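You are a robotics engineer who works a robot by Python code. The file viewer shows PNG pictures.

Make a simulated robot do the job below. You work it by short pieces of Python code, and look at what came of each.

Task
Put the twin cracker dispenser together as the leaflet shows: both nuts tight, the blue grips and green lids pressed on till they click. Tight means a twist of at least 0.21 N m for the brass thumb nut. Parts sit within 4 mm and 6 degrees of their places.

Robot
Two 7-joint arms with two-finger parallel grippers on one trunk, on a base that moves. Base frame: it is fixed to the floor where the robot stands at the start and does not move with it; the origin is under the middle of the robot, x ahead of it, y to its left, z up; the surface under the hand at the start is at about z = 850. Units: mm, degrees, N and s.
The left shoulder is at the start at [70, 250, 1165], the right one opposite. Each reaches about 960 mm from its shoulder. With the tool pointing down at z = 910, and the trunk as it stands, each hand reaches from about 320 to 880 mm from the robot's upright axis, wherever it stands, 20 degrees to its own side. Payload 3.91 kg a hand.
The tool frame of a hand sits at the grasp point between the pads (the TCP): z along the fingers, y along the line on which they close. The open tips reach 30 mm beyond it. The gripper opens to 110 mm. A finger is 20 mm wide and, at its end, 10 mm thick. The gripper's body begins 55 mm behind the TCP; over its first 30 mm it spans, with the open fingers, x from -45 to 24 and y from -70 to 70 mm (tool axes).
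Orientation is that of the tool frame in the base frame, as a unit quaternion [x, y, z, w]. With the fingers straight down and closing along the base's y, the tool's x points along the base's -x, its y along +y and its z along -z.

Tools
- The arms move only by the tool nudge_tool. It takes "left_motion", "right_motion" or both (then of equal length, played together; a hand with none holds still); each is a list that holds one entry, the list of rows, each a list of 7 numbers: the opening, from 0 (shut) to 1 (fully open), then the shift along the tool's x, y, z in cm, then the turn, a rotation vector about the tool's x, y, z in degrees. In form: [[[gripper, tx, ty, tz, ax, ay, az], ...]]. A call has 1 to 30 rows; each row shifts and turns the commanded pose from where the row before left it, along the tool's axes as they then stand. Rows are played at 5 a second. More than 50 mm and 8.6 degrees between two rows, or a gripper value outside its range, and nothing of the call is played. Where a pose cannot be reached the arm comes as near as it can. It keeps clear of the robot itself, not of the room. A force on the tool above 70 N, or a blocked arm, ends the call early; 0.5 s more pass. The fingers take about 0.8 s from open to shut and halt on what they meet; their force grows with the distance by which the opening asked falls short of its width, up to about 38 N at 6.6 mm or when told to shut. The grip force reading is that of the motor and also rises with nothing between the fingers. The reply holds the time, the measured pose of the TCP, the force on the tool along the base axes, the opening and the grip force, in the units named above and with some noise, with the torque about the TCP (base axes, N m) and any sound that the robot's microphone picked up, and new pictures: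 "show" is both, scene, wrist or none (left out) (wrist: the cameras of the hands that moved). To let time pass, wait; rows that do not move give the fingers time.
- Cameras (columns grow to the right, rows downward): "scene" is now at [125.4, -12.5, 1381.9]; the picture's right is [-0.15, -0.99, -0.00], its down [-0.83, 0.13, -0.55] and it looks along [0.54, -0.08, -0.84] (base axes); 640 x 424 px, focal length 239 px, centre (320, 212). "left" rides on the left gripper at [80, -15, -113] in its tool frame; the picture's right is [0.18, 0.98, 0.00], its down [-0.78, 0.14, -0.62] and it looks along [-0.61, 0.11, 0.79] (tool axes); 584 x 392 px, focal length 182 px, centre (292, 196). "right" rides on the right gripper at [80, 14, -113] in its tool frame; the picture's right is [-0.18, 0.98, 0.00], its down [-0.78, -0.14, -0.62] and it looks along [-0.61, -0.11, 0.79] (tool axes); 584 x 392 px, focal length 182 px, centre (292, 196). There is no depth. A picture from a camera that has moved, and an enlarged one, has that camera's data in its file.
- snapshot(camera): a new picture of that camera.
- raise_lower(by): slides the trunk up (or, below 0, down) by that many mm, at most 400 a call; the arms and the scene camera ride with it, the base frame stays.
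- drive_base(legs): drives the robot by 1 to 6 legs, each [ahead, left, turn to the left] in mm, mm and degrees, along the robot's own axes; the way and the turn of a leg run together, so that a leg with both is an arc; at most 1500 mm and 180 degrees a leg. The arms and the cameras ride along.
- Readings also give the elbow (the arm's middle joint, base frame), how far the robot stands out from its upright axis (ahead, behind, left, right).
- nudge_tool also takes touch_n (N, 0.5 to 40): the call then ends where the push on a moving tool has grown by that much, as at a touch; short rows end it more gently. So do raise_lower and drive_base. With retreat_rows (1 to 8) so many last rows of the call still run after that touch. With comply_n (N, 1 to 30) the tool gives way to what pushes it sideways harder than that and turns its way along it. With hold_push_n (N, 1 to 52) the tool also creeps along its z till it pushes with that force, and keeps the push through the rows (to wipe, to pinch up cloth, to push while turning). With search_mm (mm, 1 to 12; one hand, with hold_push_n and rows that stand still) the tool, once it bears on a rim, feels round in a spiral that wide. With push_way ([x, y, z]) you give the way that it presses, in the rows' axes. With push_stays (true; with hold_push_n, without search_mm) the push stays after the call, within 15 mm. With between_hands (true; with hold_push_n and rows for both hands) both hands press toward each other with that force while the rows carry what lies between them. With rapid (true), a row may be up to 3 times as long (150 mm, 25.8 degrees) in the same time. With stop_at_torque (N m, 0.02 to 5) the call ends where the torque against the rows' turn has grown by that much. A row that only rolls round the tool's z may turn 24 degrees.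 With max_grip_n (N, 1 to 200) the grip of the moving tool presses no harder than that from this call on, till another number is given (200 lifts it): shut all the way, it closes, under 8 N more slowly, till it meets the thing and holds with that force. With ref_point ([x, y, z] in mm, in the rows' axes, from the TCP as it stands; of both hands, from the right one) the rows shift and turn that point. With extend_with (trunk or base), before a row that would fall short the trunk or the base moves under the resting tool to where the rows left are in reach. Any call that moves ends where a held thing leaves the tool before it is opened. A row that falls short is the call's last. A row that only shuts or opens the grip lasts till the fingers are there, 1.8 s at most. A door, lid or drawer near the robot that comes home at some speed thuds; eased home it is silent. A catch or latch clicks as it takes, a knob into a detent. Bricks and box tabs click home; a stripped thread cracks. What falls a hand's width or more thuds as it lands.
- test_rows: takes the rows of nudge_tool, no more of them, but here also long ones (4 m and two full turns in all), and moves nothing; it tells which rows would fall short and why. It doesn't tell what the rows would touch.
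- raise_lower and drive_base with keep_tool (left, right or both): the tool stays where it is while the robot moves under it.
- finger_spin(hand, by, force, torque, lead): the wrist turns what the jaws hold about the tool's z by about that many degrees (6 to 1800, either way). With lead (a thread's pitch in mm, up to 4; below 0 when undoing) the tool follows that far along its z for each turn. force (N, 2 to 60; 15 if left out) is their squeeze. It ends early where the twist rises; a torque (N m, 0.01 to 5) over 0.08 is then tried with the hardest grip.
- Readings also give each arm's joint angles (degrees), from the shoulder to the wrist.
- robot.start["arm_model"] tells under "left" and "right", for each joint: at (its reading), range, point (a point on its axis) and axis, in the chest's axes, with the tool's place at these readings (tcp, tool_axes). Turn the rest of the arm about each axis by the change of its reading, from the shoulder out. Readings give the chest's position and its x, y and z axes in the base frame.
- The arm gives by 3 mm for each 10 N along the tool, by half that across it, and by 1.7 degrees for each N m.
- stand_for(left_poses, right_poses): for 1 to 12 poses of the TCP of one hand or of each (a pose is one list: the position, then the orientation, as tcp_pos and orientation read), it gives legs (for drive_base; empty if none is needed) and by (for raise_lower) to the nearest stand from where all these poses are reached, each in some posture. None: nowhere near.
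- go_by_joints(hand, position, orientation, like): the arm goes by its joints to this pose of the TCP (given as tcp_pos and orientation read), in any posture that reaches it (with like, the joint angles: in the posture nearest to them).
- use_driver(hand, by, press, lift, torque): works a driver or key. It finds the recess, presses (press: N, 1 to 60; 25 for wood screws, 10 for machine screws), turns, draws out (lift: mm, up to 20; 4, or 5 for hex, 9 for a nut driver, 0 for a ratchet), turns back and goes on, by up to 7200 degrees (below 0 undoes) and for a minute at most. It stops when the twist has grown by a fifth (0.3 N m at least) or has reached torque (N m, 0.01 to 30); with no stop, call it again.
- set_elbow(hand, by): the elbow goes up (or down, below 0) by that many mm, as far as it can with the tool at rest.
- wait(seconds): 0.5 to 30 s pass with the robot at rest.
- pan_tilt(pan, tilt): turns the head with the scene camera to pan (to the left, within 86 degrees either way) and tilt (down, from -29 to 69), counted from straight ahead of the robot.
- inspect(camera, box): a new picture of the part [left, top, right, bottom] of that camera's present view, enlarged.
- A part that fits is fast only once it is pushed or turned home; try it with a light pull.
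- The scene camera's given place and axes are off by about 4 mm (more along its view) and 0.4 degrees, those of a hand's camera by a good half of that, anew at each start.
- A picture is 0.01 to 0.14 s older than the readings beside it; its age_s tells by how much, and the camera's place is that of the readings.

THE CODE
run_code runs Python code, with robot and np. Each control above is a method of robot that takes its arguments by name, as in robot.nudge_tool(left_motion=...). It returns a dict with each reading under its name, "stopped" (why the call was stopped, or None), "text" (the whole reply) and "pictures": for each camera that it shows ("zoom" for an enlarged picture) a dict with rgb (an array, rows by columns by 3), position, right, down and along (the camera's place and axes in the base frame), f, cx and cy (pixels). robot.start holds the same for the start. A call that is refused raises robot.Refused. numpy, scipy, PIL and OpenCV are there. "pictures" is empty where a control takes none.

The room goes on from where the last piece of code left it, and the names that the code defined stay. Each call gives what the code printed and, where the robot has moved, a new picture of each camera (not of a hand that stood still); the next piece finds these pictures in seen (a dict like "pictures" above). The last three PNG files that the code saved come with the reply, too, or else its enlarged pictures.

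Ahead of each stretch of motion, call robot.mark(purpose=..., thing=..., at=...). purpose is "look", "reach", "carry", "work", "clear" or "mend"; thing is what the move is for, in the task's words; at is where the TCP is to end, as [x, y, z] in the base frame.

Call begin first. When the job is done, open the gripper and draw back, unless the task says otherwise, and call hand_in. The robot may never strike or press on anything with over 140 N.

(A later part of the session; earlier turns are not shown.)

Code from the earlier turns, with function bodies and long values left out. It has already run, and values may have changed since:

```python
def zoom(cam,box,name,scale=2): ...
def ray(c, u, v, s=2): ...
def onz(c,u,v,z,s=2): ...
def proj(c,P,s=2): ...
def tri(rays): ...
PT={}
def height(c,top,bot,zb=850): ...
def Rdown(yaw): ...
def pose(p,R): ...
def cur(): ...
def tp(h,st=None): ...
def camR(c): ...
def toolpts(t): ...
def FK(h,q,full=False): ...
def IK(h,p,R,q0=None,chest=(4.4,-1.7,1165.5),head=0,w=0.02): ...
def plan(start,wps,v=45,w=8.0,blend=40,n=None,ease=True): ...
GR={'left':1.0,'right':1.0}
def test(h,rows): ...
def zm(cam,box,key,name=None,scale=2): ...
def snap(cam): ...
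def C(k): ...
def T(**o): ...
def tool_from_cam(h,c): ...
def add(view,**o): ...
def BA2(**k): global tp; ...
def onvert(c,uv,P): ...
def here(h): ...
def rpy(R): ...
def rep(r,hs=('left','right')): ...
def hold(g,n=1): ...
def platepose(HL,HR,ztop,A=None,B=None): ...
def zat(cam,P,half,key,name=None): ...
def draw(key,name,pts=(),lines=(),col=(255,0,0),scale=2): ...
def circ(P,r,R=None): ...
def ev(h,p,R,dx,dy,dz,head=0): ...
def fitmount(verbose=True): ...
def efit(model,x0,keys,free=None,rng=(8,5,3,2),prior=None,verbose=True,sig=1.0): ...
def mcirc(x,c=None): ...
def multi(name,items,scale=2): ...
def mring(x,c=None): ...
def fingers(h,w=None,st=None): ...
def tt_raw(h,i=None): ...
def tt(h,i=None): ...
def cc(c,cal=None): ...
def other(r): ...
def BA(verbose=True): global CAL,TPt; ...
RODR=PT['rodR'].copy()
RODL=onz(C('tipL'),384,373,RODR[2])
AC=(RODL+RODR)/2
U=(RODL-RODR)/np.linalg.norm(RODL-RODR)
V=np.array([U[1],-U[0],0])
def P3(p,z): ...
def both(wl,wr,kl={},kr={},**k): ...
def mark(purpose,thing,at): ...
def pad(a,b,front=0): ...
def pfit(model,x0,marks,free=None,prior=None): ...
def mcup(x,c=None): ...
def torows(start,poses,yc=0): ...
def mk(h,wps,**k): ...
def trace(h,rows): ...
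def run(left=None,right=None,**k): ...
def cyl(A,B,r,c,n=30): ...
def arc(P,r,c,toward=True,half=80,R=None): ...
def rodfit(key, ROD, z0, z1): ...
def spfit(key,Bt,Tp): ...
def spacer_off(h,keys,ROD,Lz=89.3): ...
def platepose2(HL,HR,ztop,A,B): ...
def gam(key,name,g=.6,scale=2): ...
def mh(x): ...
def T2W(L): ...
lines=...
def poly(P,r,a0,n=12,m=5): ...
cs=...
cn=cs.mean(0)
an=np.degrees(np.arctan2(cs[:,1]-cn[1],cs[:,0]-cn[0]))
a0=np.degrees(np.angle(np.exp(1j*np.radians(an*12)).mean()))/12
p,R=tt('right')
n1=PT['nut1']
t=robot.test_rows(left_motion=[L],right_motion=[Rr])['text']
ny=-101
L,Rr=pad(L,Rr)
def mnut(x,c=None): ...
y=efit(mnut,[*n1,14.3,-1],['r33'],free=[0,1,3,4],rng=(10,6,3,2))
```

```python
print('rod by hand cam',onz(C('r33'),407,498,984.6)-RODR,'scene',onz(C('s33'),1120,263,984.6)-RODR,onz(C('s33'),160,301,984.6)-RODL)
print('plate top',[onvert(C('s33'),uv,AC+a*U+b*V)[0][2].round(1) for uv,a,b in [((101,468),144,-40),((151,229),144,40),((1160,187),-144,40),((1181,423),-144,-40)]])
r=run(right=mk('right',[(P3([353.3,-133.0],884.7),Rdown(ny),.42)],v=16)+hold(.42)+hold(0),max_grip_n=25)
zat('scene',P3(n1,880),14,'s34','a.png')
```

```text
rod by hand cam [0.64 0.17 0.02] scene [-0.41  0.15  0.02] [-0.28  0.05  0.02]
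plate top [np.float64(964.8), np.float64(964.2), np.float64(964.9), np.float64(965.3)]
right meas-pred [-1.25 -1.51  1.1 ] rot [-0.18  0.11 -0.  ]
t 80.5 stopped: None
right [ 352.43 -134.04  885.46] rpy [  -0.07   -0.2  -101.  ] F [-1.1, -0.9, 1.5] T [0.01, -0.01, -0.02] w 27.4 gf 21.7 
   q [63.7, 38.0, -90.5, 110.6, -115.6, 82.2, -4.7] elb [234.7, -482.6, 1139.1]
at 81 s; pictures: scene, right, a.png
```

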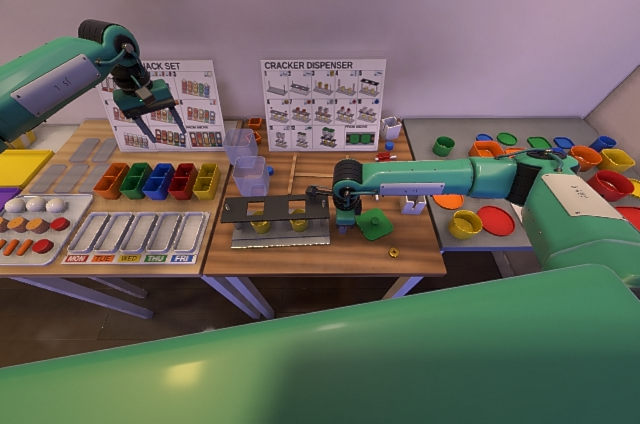

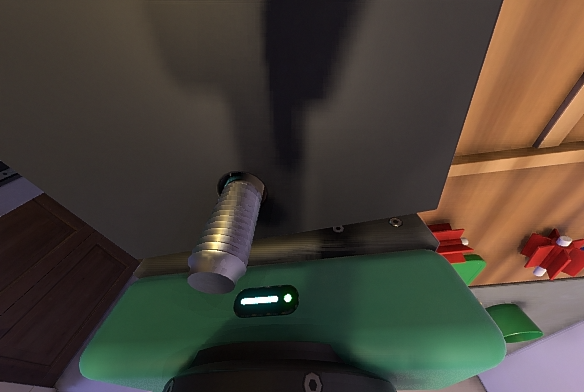

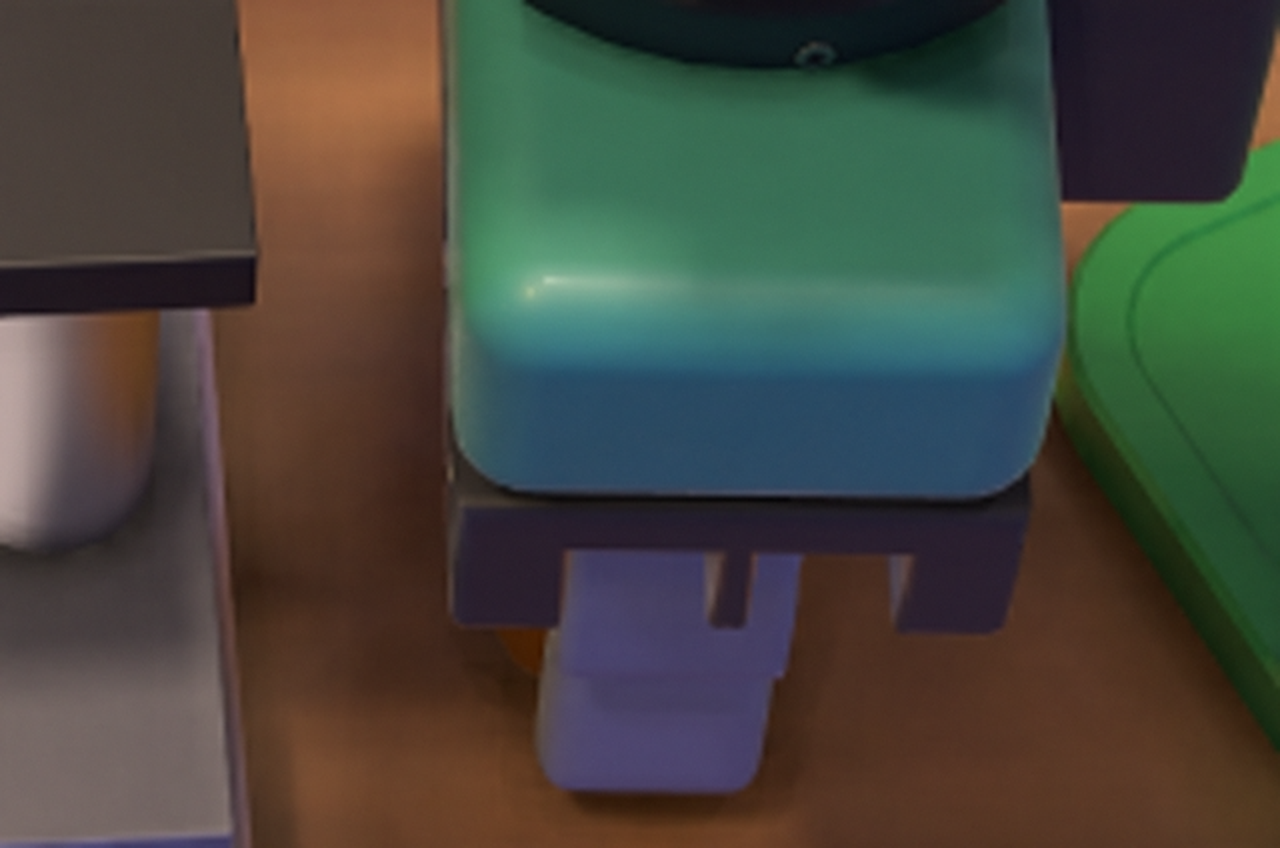

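```python
p,R=tt('right'); NZ=p[2]-850.5; NUT=R.inv().apply(P3([353.3,-133],850.5)-p); print(NUT)
tg=P3(RODR,984.6+4)-Rdown(-97).apply(NUT)
mark('carry','brass thumb nut onto the right rod',P3(RODR,1018))
r=run(right=mk('right',[(P3(p,1040),R,0),(P3(tg,1040),Rdown(-97),0),(tg,Rdown(-97),0)],v=30,blend=[18,10,0]))
zm('right',[240,115,340,200],'r35','a.png'); zat('scene',P3(RODR,990),12,'s35','b.png')
```

```text
[ 1.31  0.7  34.96]
right meas-pred [ 1.86  0.29 -0.33] rot [-0.01  0.07  0.15]
t 82.7 stopped: None
right [ 366.65  -79.92 1023.26] rpy [ -0.07  -0.02 -96.85] F [-0.1, -0.4, -0.8] T [0.02, -0.02, 0.03] w 27.4 gf 21.5 
   q [75.2, 31.3, -83.6, 112.9, -102.4, 93.6, -2.8] elb [279.1, -441.4, 1197.0]
at 83 s; pictures: scene, right, a.png, b.png
```

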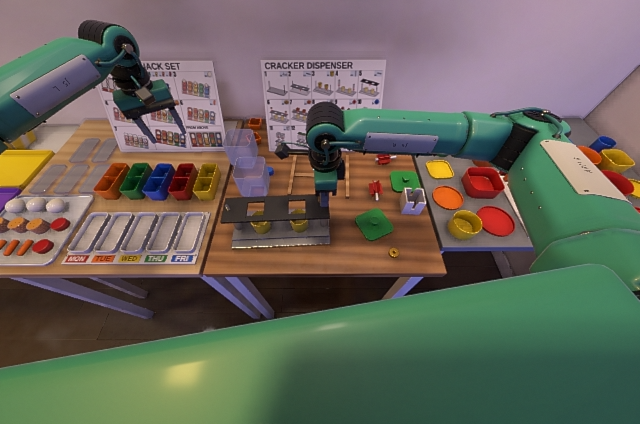

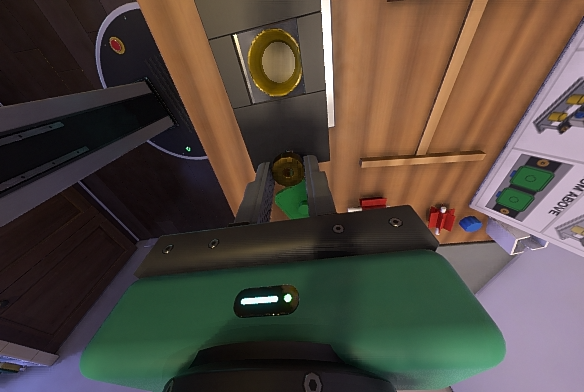

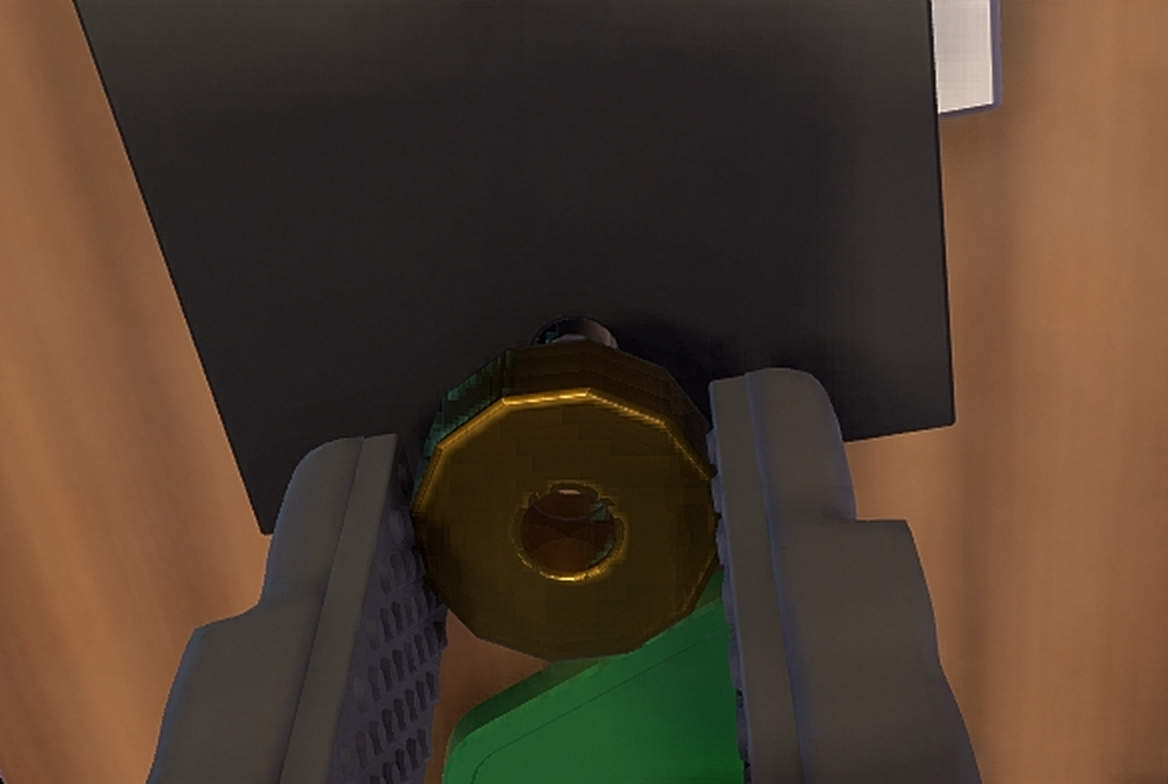

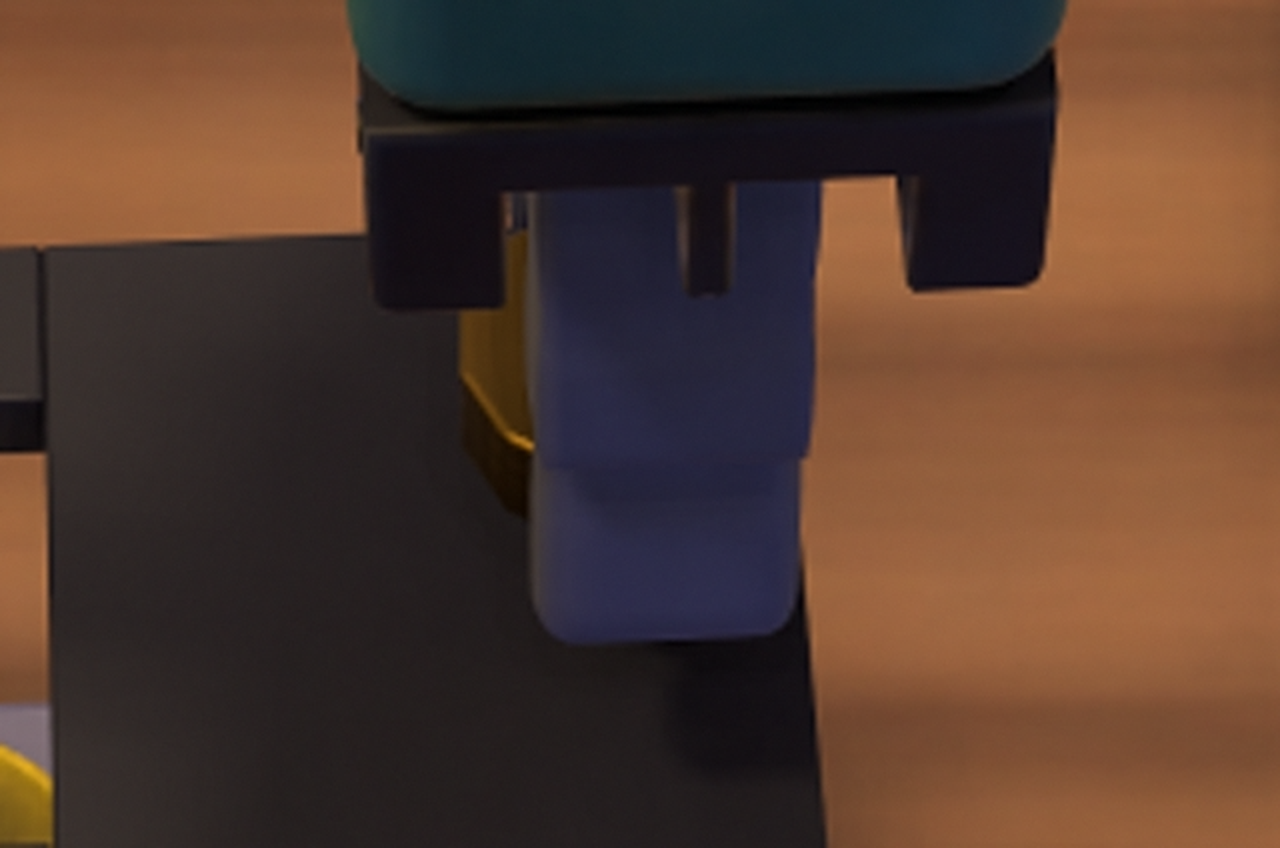

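```python
ZP=964.8
c1=onz(C('r33'),73,652,ZP);c2=onz(C('r33'),1042,430,ZP);rt=onz(C('r33'),407,498,984.6); print(np.linalg.norm(c1-c2),'rod from corners mid',((rt-(c1+c2)/2)@U).round(2),((rt-(c1+c2)/2)@V).round(2), 'hole',onz(C('r33'),449,355,ZP)-rt)
offR=rt-(c1+c2)/2
d1=onz(C('r35'),262,534,ZP);d2=onz(C('r35'),955,423,ZP); rod=(d1+d2)/2+offR; print(np.linalg.norm(d1-d2),rod-RODR)
p,R=tt('right')
cs=[(503,397),(589,391),(668,420),(713,478),(716,545),(690,610),(630,652),(552,660),(475,636),(424,584),(415,513),(441,445)]
for zt in (-1,0,1):
    zz=p[2]-NZ+14.3+zt; q=np.array([onz(C('r35'),*uv,zz) for uv in cs]); print(zz,R.inv().apply(q.mean(0)-p),np.linalg.norm(q-q.mean(0),axis=1).mean(),'move',(rod-q.mean(0))[:2])
print('scene: nut left flat',(onz(C('s35'),462,372,p[2]-NZ+14.3)-RODR)@U)
```

```text
80.7599005827248 rod from corners mid 14.81 -0.34 hole [  0.41   1.09 -19.8 ]
80.11819135485632 [0.76 0.15 0.02]
1001.5942352035219 [ 1.39  0.05 21.66] 14.205899077247274 move [-0.26 -0.26]
1002.5942352035219 [ 1.96  0.18 20.66] 14.09861042774523 move [-0.45 -0.82]
1003.5942352035219 [ 2.54  0.31 19.66] 13.991321778243185 move [-0.65 -1.37]
scene: nut left flat 14.52972400074385
at 83 s; pictures: none, as the robot has not moved
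```

```python
d=np.array([-.35,-.55,0])
rows=torows(here('right'),[(p+d-[0,0,z],R,0) for z in (1.5,3.5,5.5,7.5,9.5,11.5,13.5)])
r=run(right=rows,touch_n=4)
print('nut bottom',tt('right')[0][2]-NZ); zm('right',[240,115,340,200],'r36','a.png')
```

```text
right meas-pred [-0.86 -0.28  1.15] rot [ 0.02 -0.04 -0.12]
t 84.4 stopped: None
right [ 365.8   -80.63 1010.43] rpy [ -0.03  -0.   -96.97] F [1.1, 1.0, 0.6] T [0.03, 0.0, 0.01] w 27.4 gf 21.5 
   q [74.1, 31.5, -84.3, 112.8, -103.7, 92.6, -3.1] elb [277.4, -439.3, 1192.2]
nut bottom 975.465377303071
at 84 s; pictures: scene, right, a.png
```

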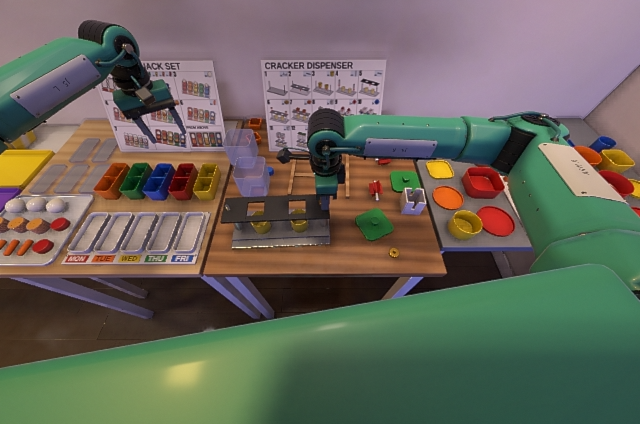

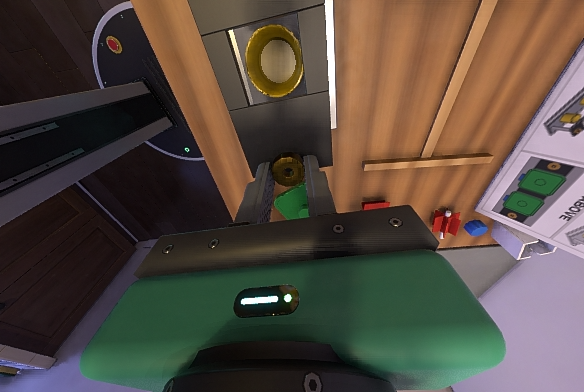

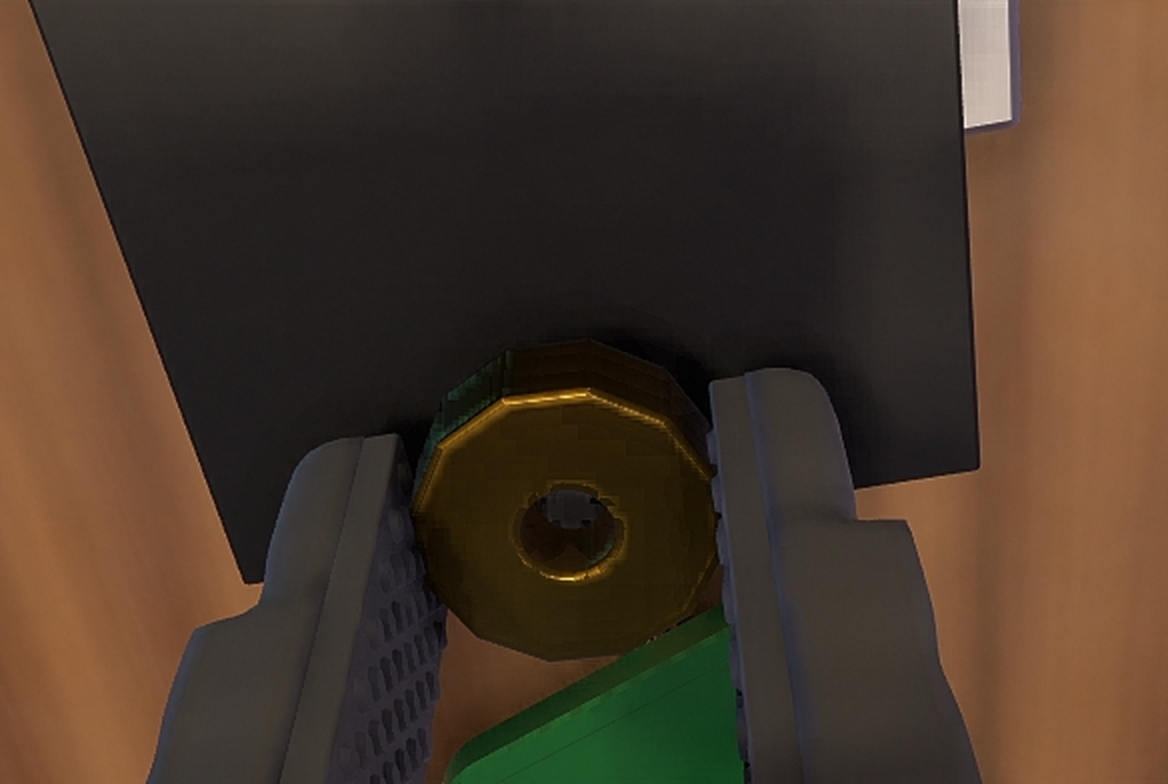

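```python
p,R=tt('right')
rows=torows(here('right'),[(p-[0,0,z],R,0) for z in (2,4,6,8,10)])
r=run(right=rows,touch_n=3)
print('nut bottom',tt('right')[0][2]-NZ); zm('right',[240,115,340,200],'r37','a.png'); print(r['text'])
```

```text
right meas-pred [-0.69 -0.42  7.1 ] rot [-0.05 -0.04  0.04]
t 85.6 stopped: stopped in row 4 (right hand): the force on the tool changed by as much as was asked; the commanded pose now lies on the row's line, as far along as the tool got
right [ 365.12  -81.05 1007.53] rpy [  0.02  -0.04 -96.93] F [0.5, 1.6, -0.1] T [0.02, 0.02, 0.04] w 27.3 gf 20.8 
   q [73.9, 31.5, -84.4, 112.6, -104.0, 92.4, -3.1] elb [275.6, -442.2, 1187.6]
nut bottom 972.5655415353516
time: 85.6
left_tcp_pos: [589.3, 308.1, 1100.7]
left_orientation: [-0.174, 0.985, 0.001, -0.004]
left_wrist_force: [0.0, 0.1, -0.2]
left_torque: [-0.01, 0.0, 0.01]
left_gripper_width: 66.2
left_grasp_force: 0.0
left_joint angles: [88.3, 39.4, -85.5, 71.6, -92.3, 92.9, -127.8]
left_elbow: [263.7, 486.8, 1276.1]
right_tcp_pos: [364.0, -81.0, 1007.5]
right_orientation: [0.748, 0.664, 0.0, 0.001]
right_wrist_force: [0.5, 1.6, -0.1]
right_torque: [0.02, 0.02, 0.04]
right_gripper_width: 27.3
right_grasp_force: 20.8
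right_joint angles: [73.9, 31.5, -84.4, 112.6, -104.0, 92.4, -3.1]
right_elbow: [275.6, -442.2, 1187.6]
right joints allow a turn about the tool's z of: [180.0, -170.0]
trunk travel left (down, up): [-720.0, 220.0]
robot x, y, heading: [-130.8, -1.8, -0.2]
stands out: [775.0, 290.0, 564.0, 511.0]
chest position: [-124.3, 1.8, 1285.1]
chest axes: [[1.0, -0.0013, -0.0045], [0.0013, 1.0, -0.0007], [0.0045, 0.0007, 1.0]]
head pan, tilt: [-8.8, 56.6]
stopped in row 4 (right hand): the force on the tool changed by as much as was asked; the commanded pose now lies on the row's line, as far along as the tool got
at 86 s; pictures: scene, a.png
```

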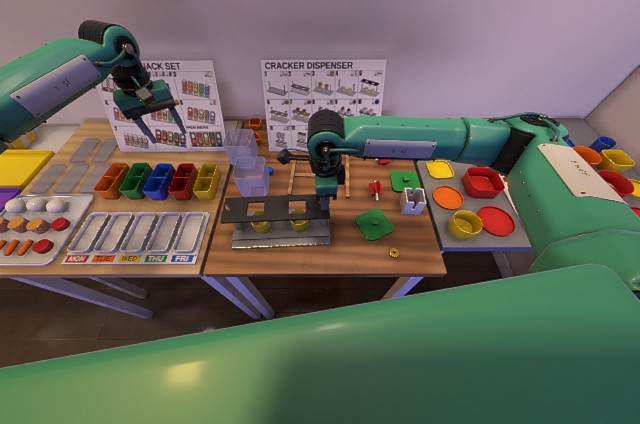

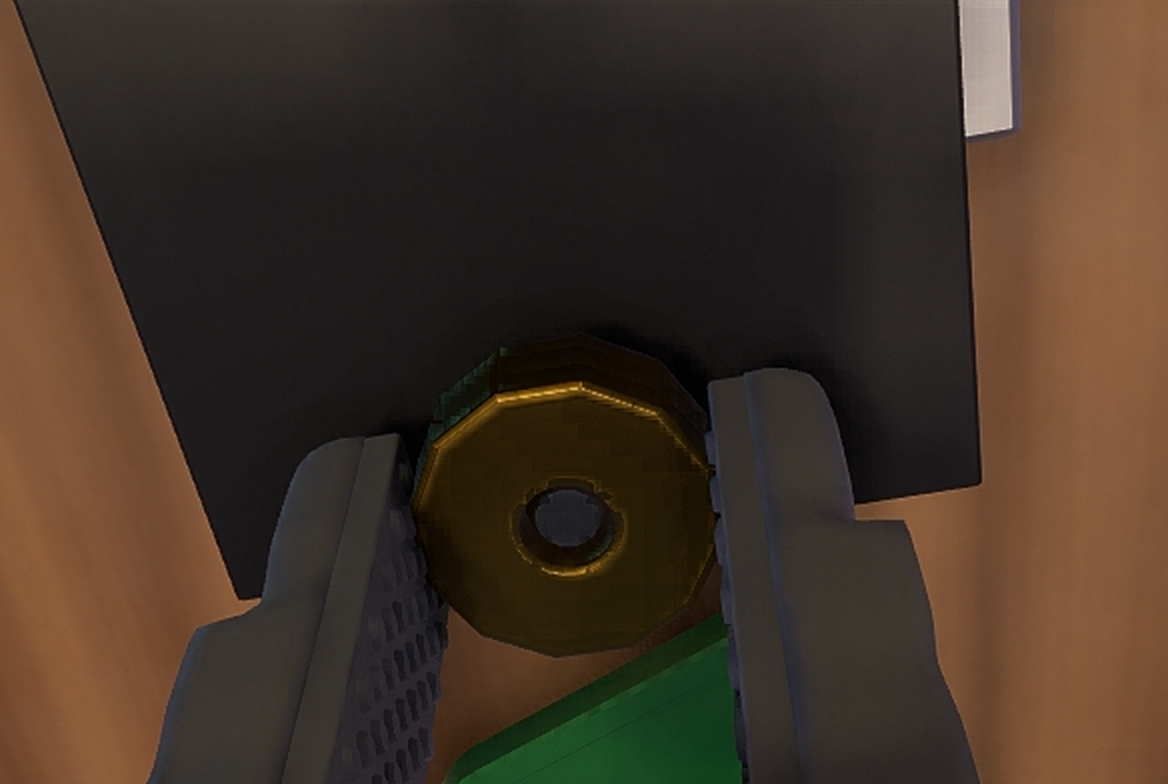

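```python
p,R=tt('right'); q=R.inv().apply(onz(C('r37'),567,517,984.6)-p); print(q)
mark('work','brass thumb nut on the right rod',P3(RODR,1000))
r=run(right=[[.33,0,0,0,0,0,0],[.33,float(q[0])/10,float(q[1])/10,0.03,0,0,0]])
r=other(robot.finger_spin(hand='right',by=1800,force=15,torque=0.30,lead=1.25)); print(r['text'])
zm('right',[240,115,340,200],'r38','a.png'); zat('scene',P3(RODR,975),14,'s38','b.png')
```

```text
[ 2.18  0.08 22.93]
right meas-pred [ 1.12 -1.02  0.75] rot [-0.05  0.07  0.09]
t 86.5 stopped: None
right [ 366.06  -79.46 1007.64] rpy [ -0.04  -0.1  -96.84] F [0.3, 0.0, -0.1] T [-0.01, -0.01, 0.01] w 36.0 gf 0.0 
   q [73.9, 31.3, -84.5, 112.4, -104.0, 92.5, -3.1] elb [276.8, -440.3, 1188.3]
t 145.3 stopped: None
left [ 589.63  308.26 1100.3 ] rpy [ 0.09  0.32 19.96] F [-1.0, 0.7, 0.0] T [0.01, -0.02, -0.02] w 66.2 gf 0.0 
   q [88.2, 39.4, -85.5, 71.6, -92.3, 92.9, -127.8] elb [263.7, 486.8, 1276.1]
right [ 365.27  -79.52 1004.48] rpy [ -0.1    0.42 102.12] F [-1.0, 0.1, -0.5] T [0.01, -0.03, -0.03] w 42.6 gf 0.2 
   q [55.2, 26.4, -63.1, 112.3, -116.8, 109.4, 151.5] elb [244.7, -411.2, 1082.9]
    ['fingers rolled: 1060.0', 'strokes: 7']
time: 145.3
left_tcp_pos: [589.3, 308.1, 1100.7]
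left_orientation: [-0.174, 0.985, 0.001, -0.004]
left_wrist_force: [-1.0, 0.7, 0.0]
left_mean force: [-0.03, 0.26, 0.11]
left_torque: [0.01, -0.02, -0.02]
left_gripper_width: 66.2
left_grasp_force: 0.0
left_joint angles: [88.2, 39.4, -85.5, 71.6, -92.3, 92.9, -127.8]
left_elbow: [263.7, 486.8, 1276.1]
right_tcp_pos: [366.6, -79.7, 1003.9]
right_orientation: [0.778, -0.628, 0.003, 0.002]
right_wrist_force: [-1.0, 0.1, -0.5]
right_mean force: [-0.02, 0.03, -0.02]
right_torque: [0.01, -0.03, -0.03]
right_gripper_width: 42.6
right_grasp_force: 0.2
right_joint angles: [55.2, 26.4, -63.1, 112.3, -116.8, 109.4, 151.5]
right_elbow: [244.7, -411.2, 1082.9]
trunk travel left (down, up): [-720.0, 220.0]
robot x, y, heading: [-130.8, -1.8, -0.2]
stands out: [775.0, 290.0, 563.0, 490.0]
chest position: [-124.2, 1.5, 1284.9]
chest axes: [[1.0, -0.0013, -0.0043], [0.0013, 1.0, -0.0006], [0.0043, 0.0006, 1.0]]
head pan, tilt: [-8.8, 56.6]
fingers rolled: 1060.0
strokes: 7
at 145 s; pictures: scene, right, a.png, b.png
```

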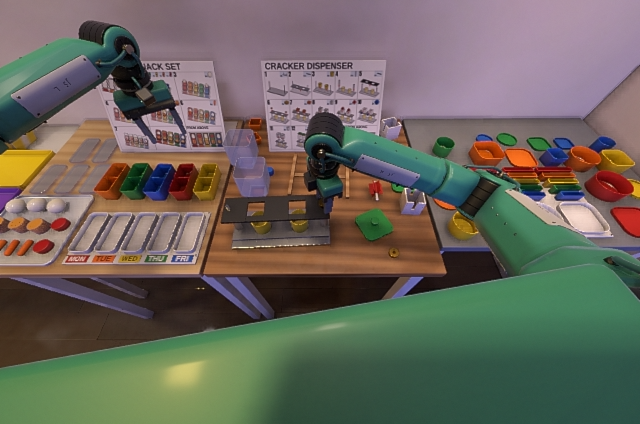

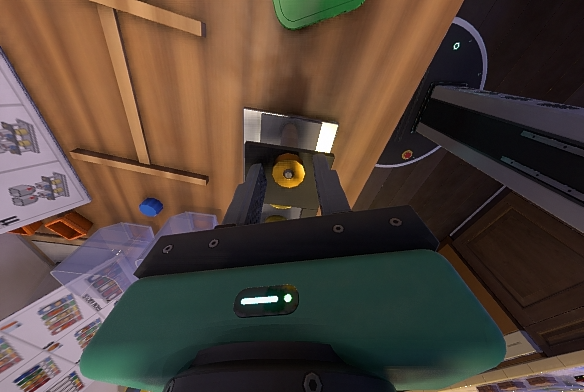

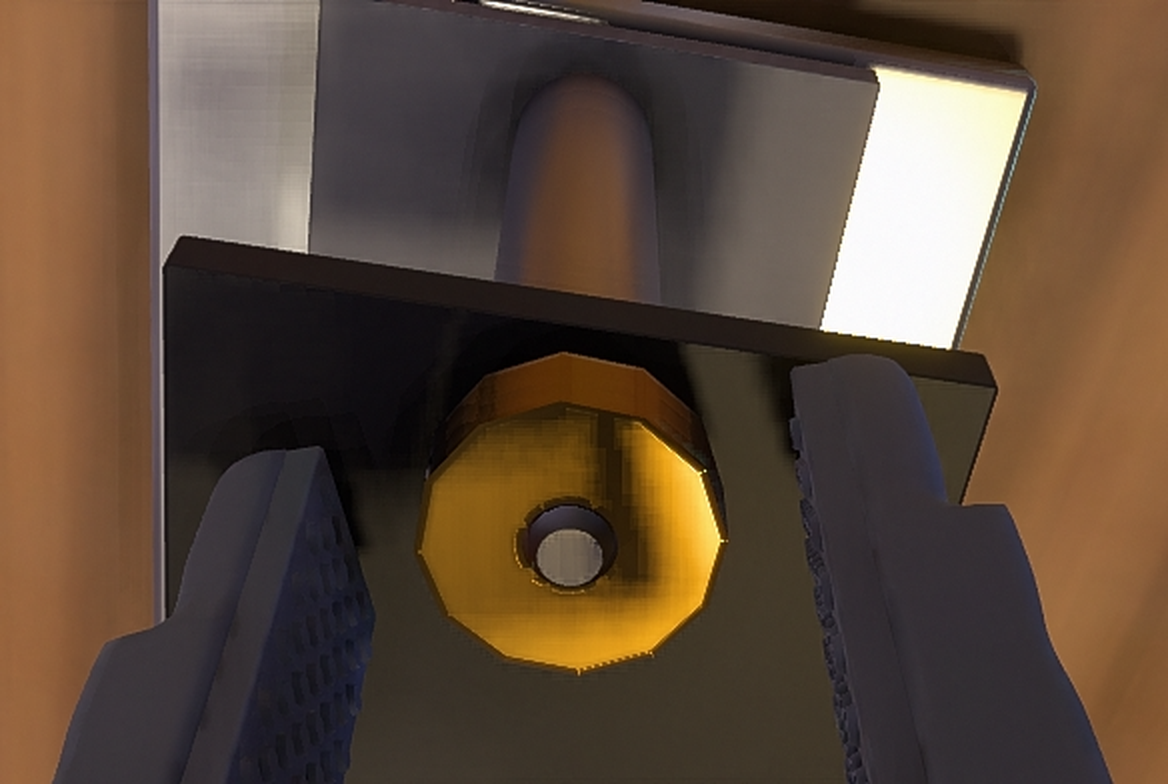

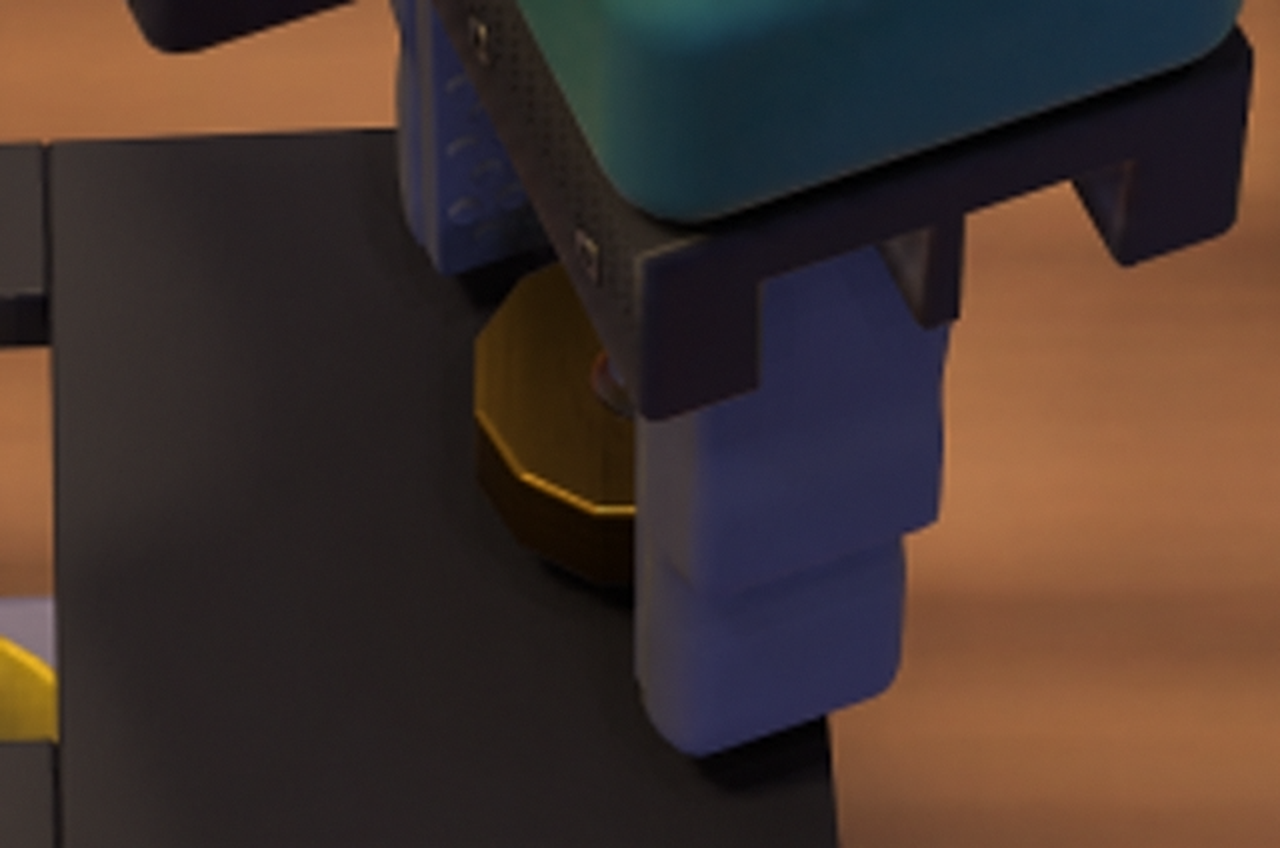

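```python
r=other(robot.finger_spin(hand='right',by=1800,force=15,torque=0.30,lead=1.25)); print(r['stopped'])
zm('right',[240,115,340,200],'r39','a.png'); zat('scene',P3(RODR,975),14,'s39','b.png')
```

```text
t 187.1 stopped: the twist at the wrist rose to the torque asked for
left [ 589.63  308.27 1100.4 ] rpy [ 0.09  0.31 19.97] F [0.6, -0.2, -0.1] T [0.01, -0.02, -0.02] w 66.2 gf 0.1 
   q [88.2, 39.4, -85.5, 71.6, -92.3, 92.9, -127.8] elb [263.7, 486.8, 1276.1]
right [ 365.94  -80.43 1003.4 ] rpy [  0.17  -0.16 -91.38] F [-0.7, 0.0, -0.7] T [-0.01, 0.0, -0.02] w 41.1 gf 0.0 
   q [70.5, 31.0, -81.3, 112.4, -106.4, 94.8, -9.6] elb [273.8, -440.1, 1169.5]
    ['fingers rolled: 428.0', 'strokes: 5']
the twist at the wrist rose to the torque asked for
at 187 s; pictures: scene, right, a.png, b.png
```

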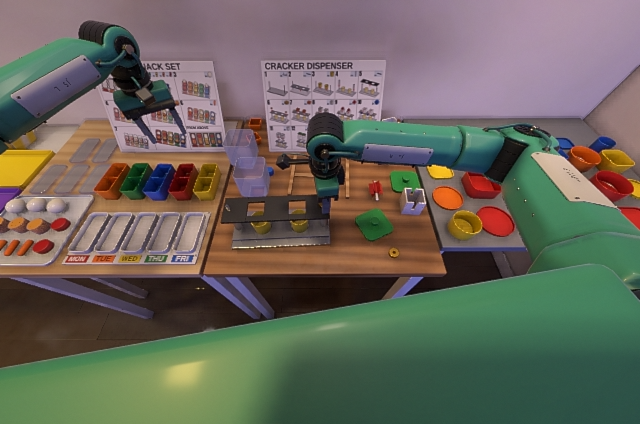

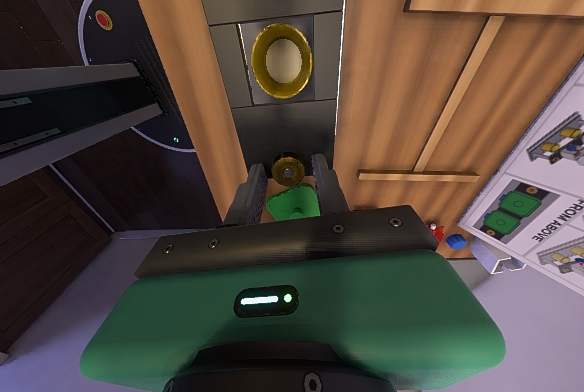

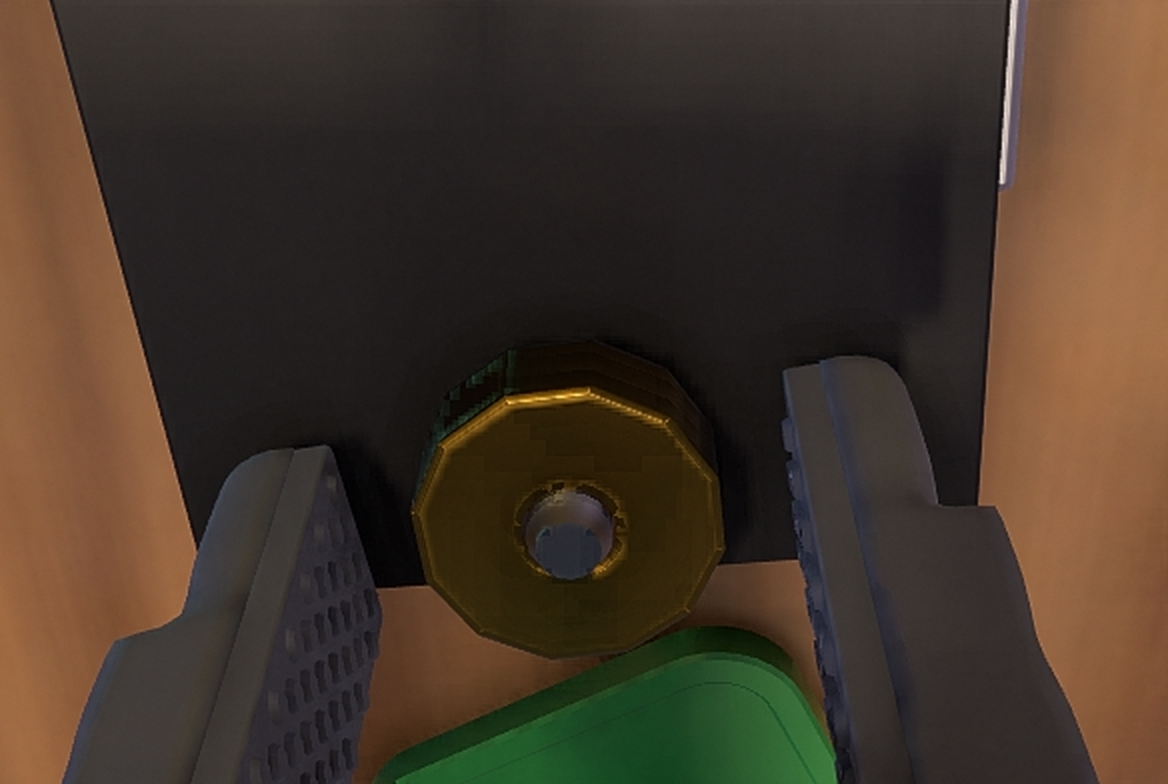

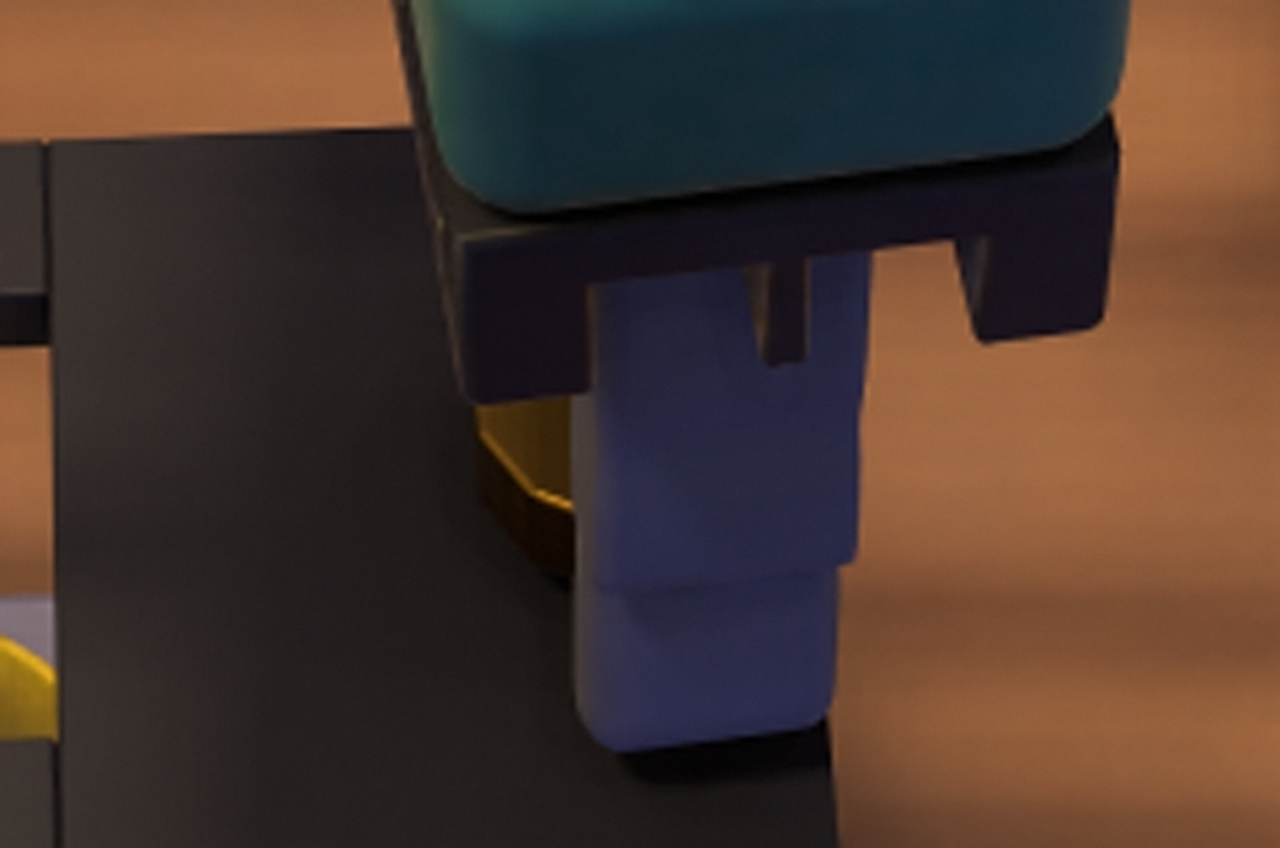

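```python
n2=PT['nut2']; zm('scene',[380,240,408,262],'n2')
best=min([(lambda x:x)(efit(mnut,[*n2,14.3,a],['n2','r16','r10a'],free=[0,1,3,4],rng=(4,3,2),verbose=False)) for a in (0,10,20)],key=lambda x:abs(x[3]-14.3)); 
for a in (0,10,20): y=efit(mnut,[*n2,14.3,a],['r16'],free=[0,1,3,4],rng=(5,3,2))
multi('a.png',[('r16',mnut(y)),('n2',mnut([*n2,y[3],y[4]]))])
ny=((y[4]+15-90+85+15)%30)-15-85; print(ny)
p,R=tt('right'); GR['right']=.4
rows=mk('right',[(P3(p,1035),R,.42),(np.array([310,-190,1020.]),Rdown(ny),.42),(P3(n2,965),Rdown(ny),.42),(P3(n2,920),Rdown(ny),.42)],v=38,blend=[20,50,30,0]); test('right',rows); print(trace('right',rows).round(0))
```

```text
[ 242.45 -262.08  864.81   13.86   -8.01] med 0.14
[ 242.4  -262.06  864.81   13.84   18.75] med 0.12
[ 242.42 -262.05  864.81   13.81   21.29] med 0.21
-83.71411746301496
right 10 rows: every row is in reach
[[ 366.  -80. 1021.]
 [ 353. -105. 1032.]
 [ 337. -136. 1027.]
 [ 321. -167. 1022.]
 [ 303. -194. 1012.]
 [ 283. -219.  998.]
 [ 262. -241.  981.]
 [ 244. -259.  958.]
 [ 242. -262.  932.]
 [ 242. -262.  920.]]
at 187 s; pictures: scene, a.png
```

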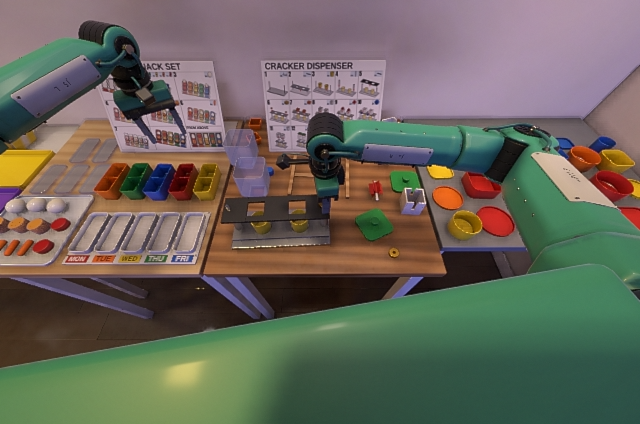

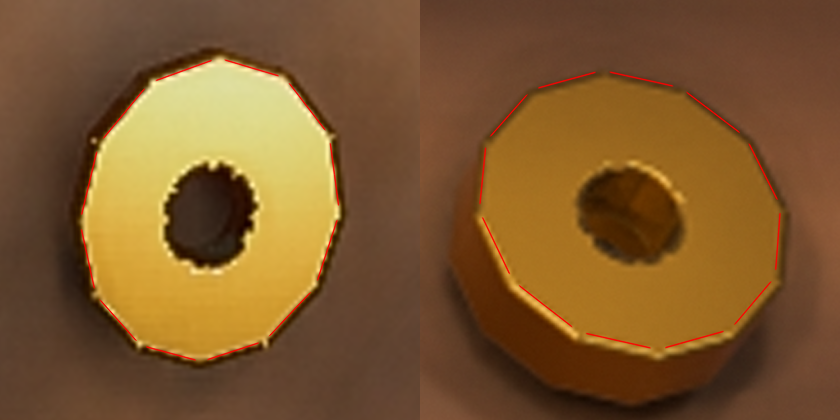

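```python
rows=mk('right',[(P3(p,1042),R,.42),(np.array([310,-190,1025.]),Rdown(ny),.42),(P3(n2,965),Rdown(ny),.42),(P3(n2,915),Rdown(ny),.42)],v=36,blend=[16,50,30,0])
mark('reach','second brass thumb nut',P3(n2,885))
r=run(right=rows)
zm('right',[240,100,340,185],'r40'); y=efit(mnut,[*n2,13.9,21],['r40'],free=[0,1,3,4],rng=(12,8,4,2)); print(y[:3]-n2,y[:2]-tt('right')[0][:2]); multi('a.png',[('r40',mnut(y))])
zat('scene',P3(RODR,975),14,'s40','b.png')
```

```text
right meas-pred [-0.91  1.67 -2.37] rot [ 0.32 -0.06  0.02]
t 190.3 stopped: None
right [ 241.12 -260.24  912.82] rpy [  0.1    0.31 -83.7 ] F [1.0, 0.5, -0.2] T [0.0, -0.02, 0.01] w 45.9 gf 0.1 
   q [54.9, 63.4, -85.9, 132.6, -120.4, 80.5, -25.4] elb [99.3, -600.2, 1173.9]
[ 243.7  -261.2   864.81   13.77   20.88] med 0.22
[1.75 0.57 0.  ] [ 2.58 -0.97]
at 190 s; pictures: scene, right, a.png, b.png
```

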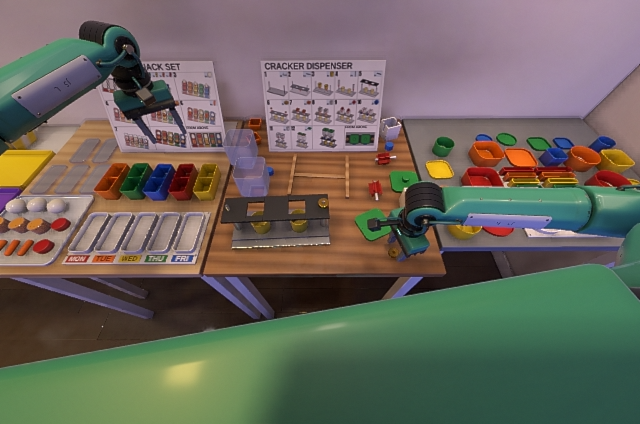

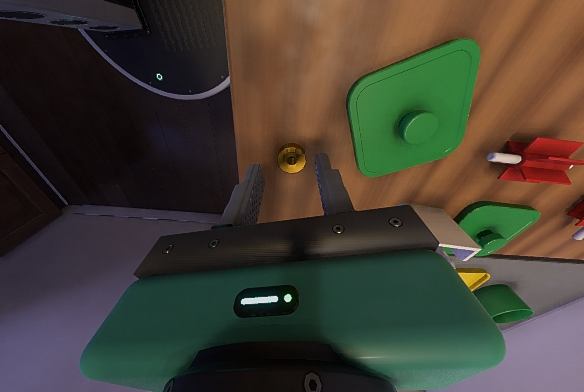

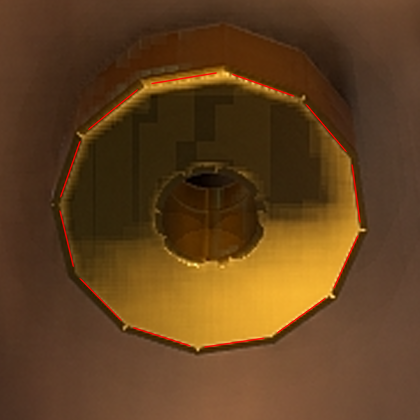

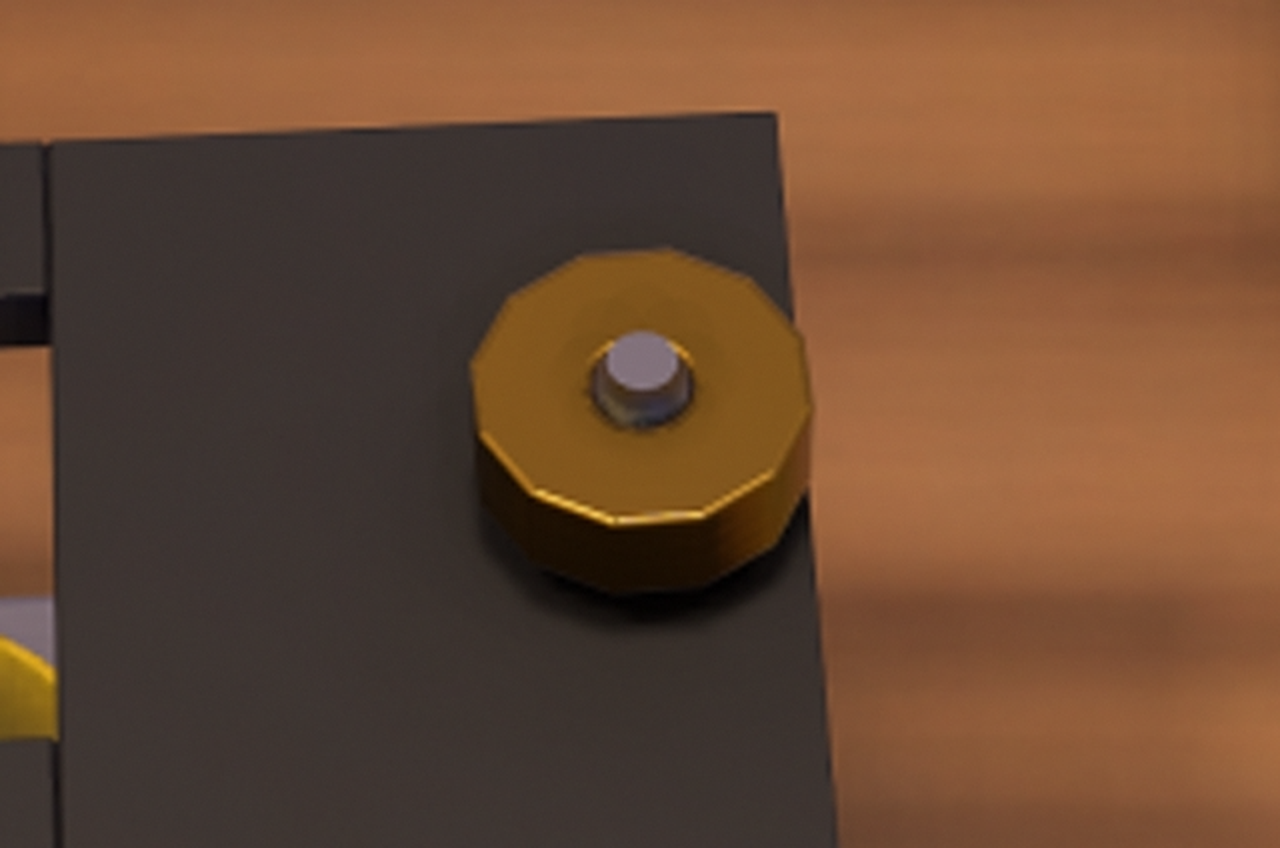

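```python
a=efit(mnut,[*RODR[:2],980,13.9,10],['s40','r39'],rng=(8,5,3,2)); multi('a.png',[('s40',mnut(a)),('r39',mnut(a))])
tip=T(s40=(642,360),r39=(568,552)); print(tip, T(s40=(642,384),r39=(567,527)))
print('plate corner',T(s40=(777,113),r35=(955,423)),T(s40=(777,113),r33=(1042,430)))
print('nut side height',onvert(C('s40'),(611,592),onz(C('s40'),615,521,a[2]))[0][2]-a[2], 'on table',onvert(C('n1'),(592,607),onz(C('n1'),596,554,864.8))[0][2]-864.8)
```

```text
[365.68 -79.03 980.72  14.47  10.88] med 0.2
(array([365.86, -79.29, 984.36]), [0.37, 0.37]) (array([365.9 , -79.13, 980.65]), [0.11, 0.11])
plate corner (array([404.84, -98.31, 964.16]), [0.29, 0.29]) (array([405.11, -98.36, 963.98]), [0.38, 0.38])
nut side height -10.348481627370575 on table -10.151460662463933
at 190 s; pictures: a.png
```

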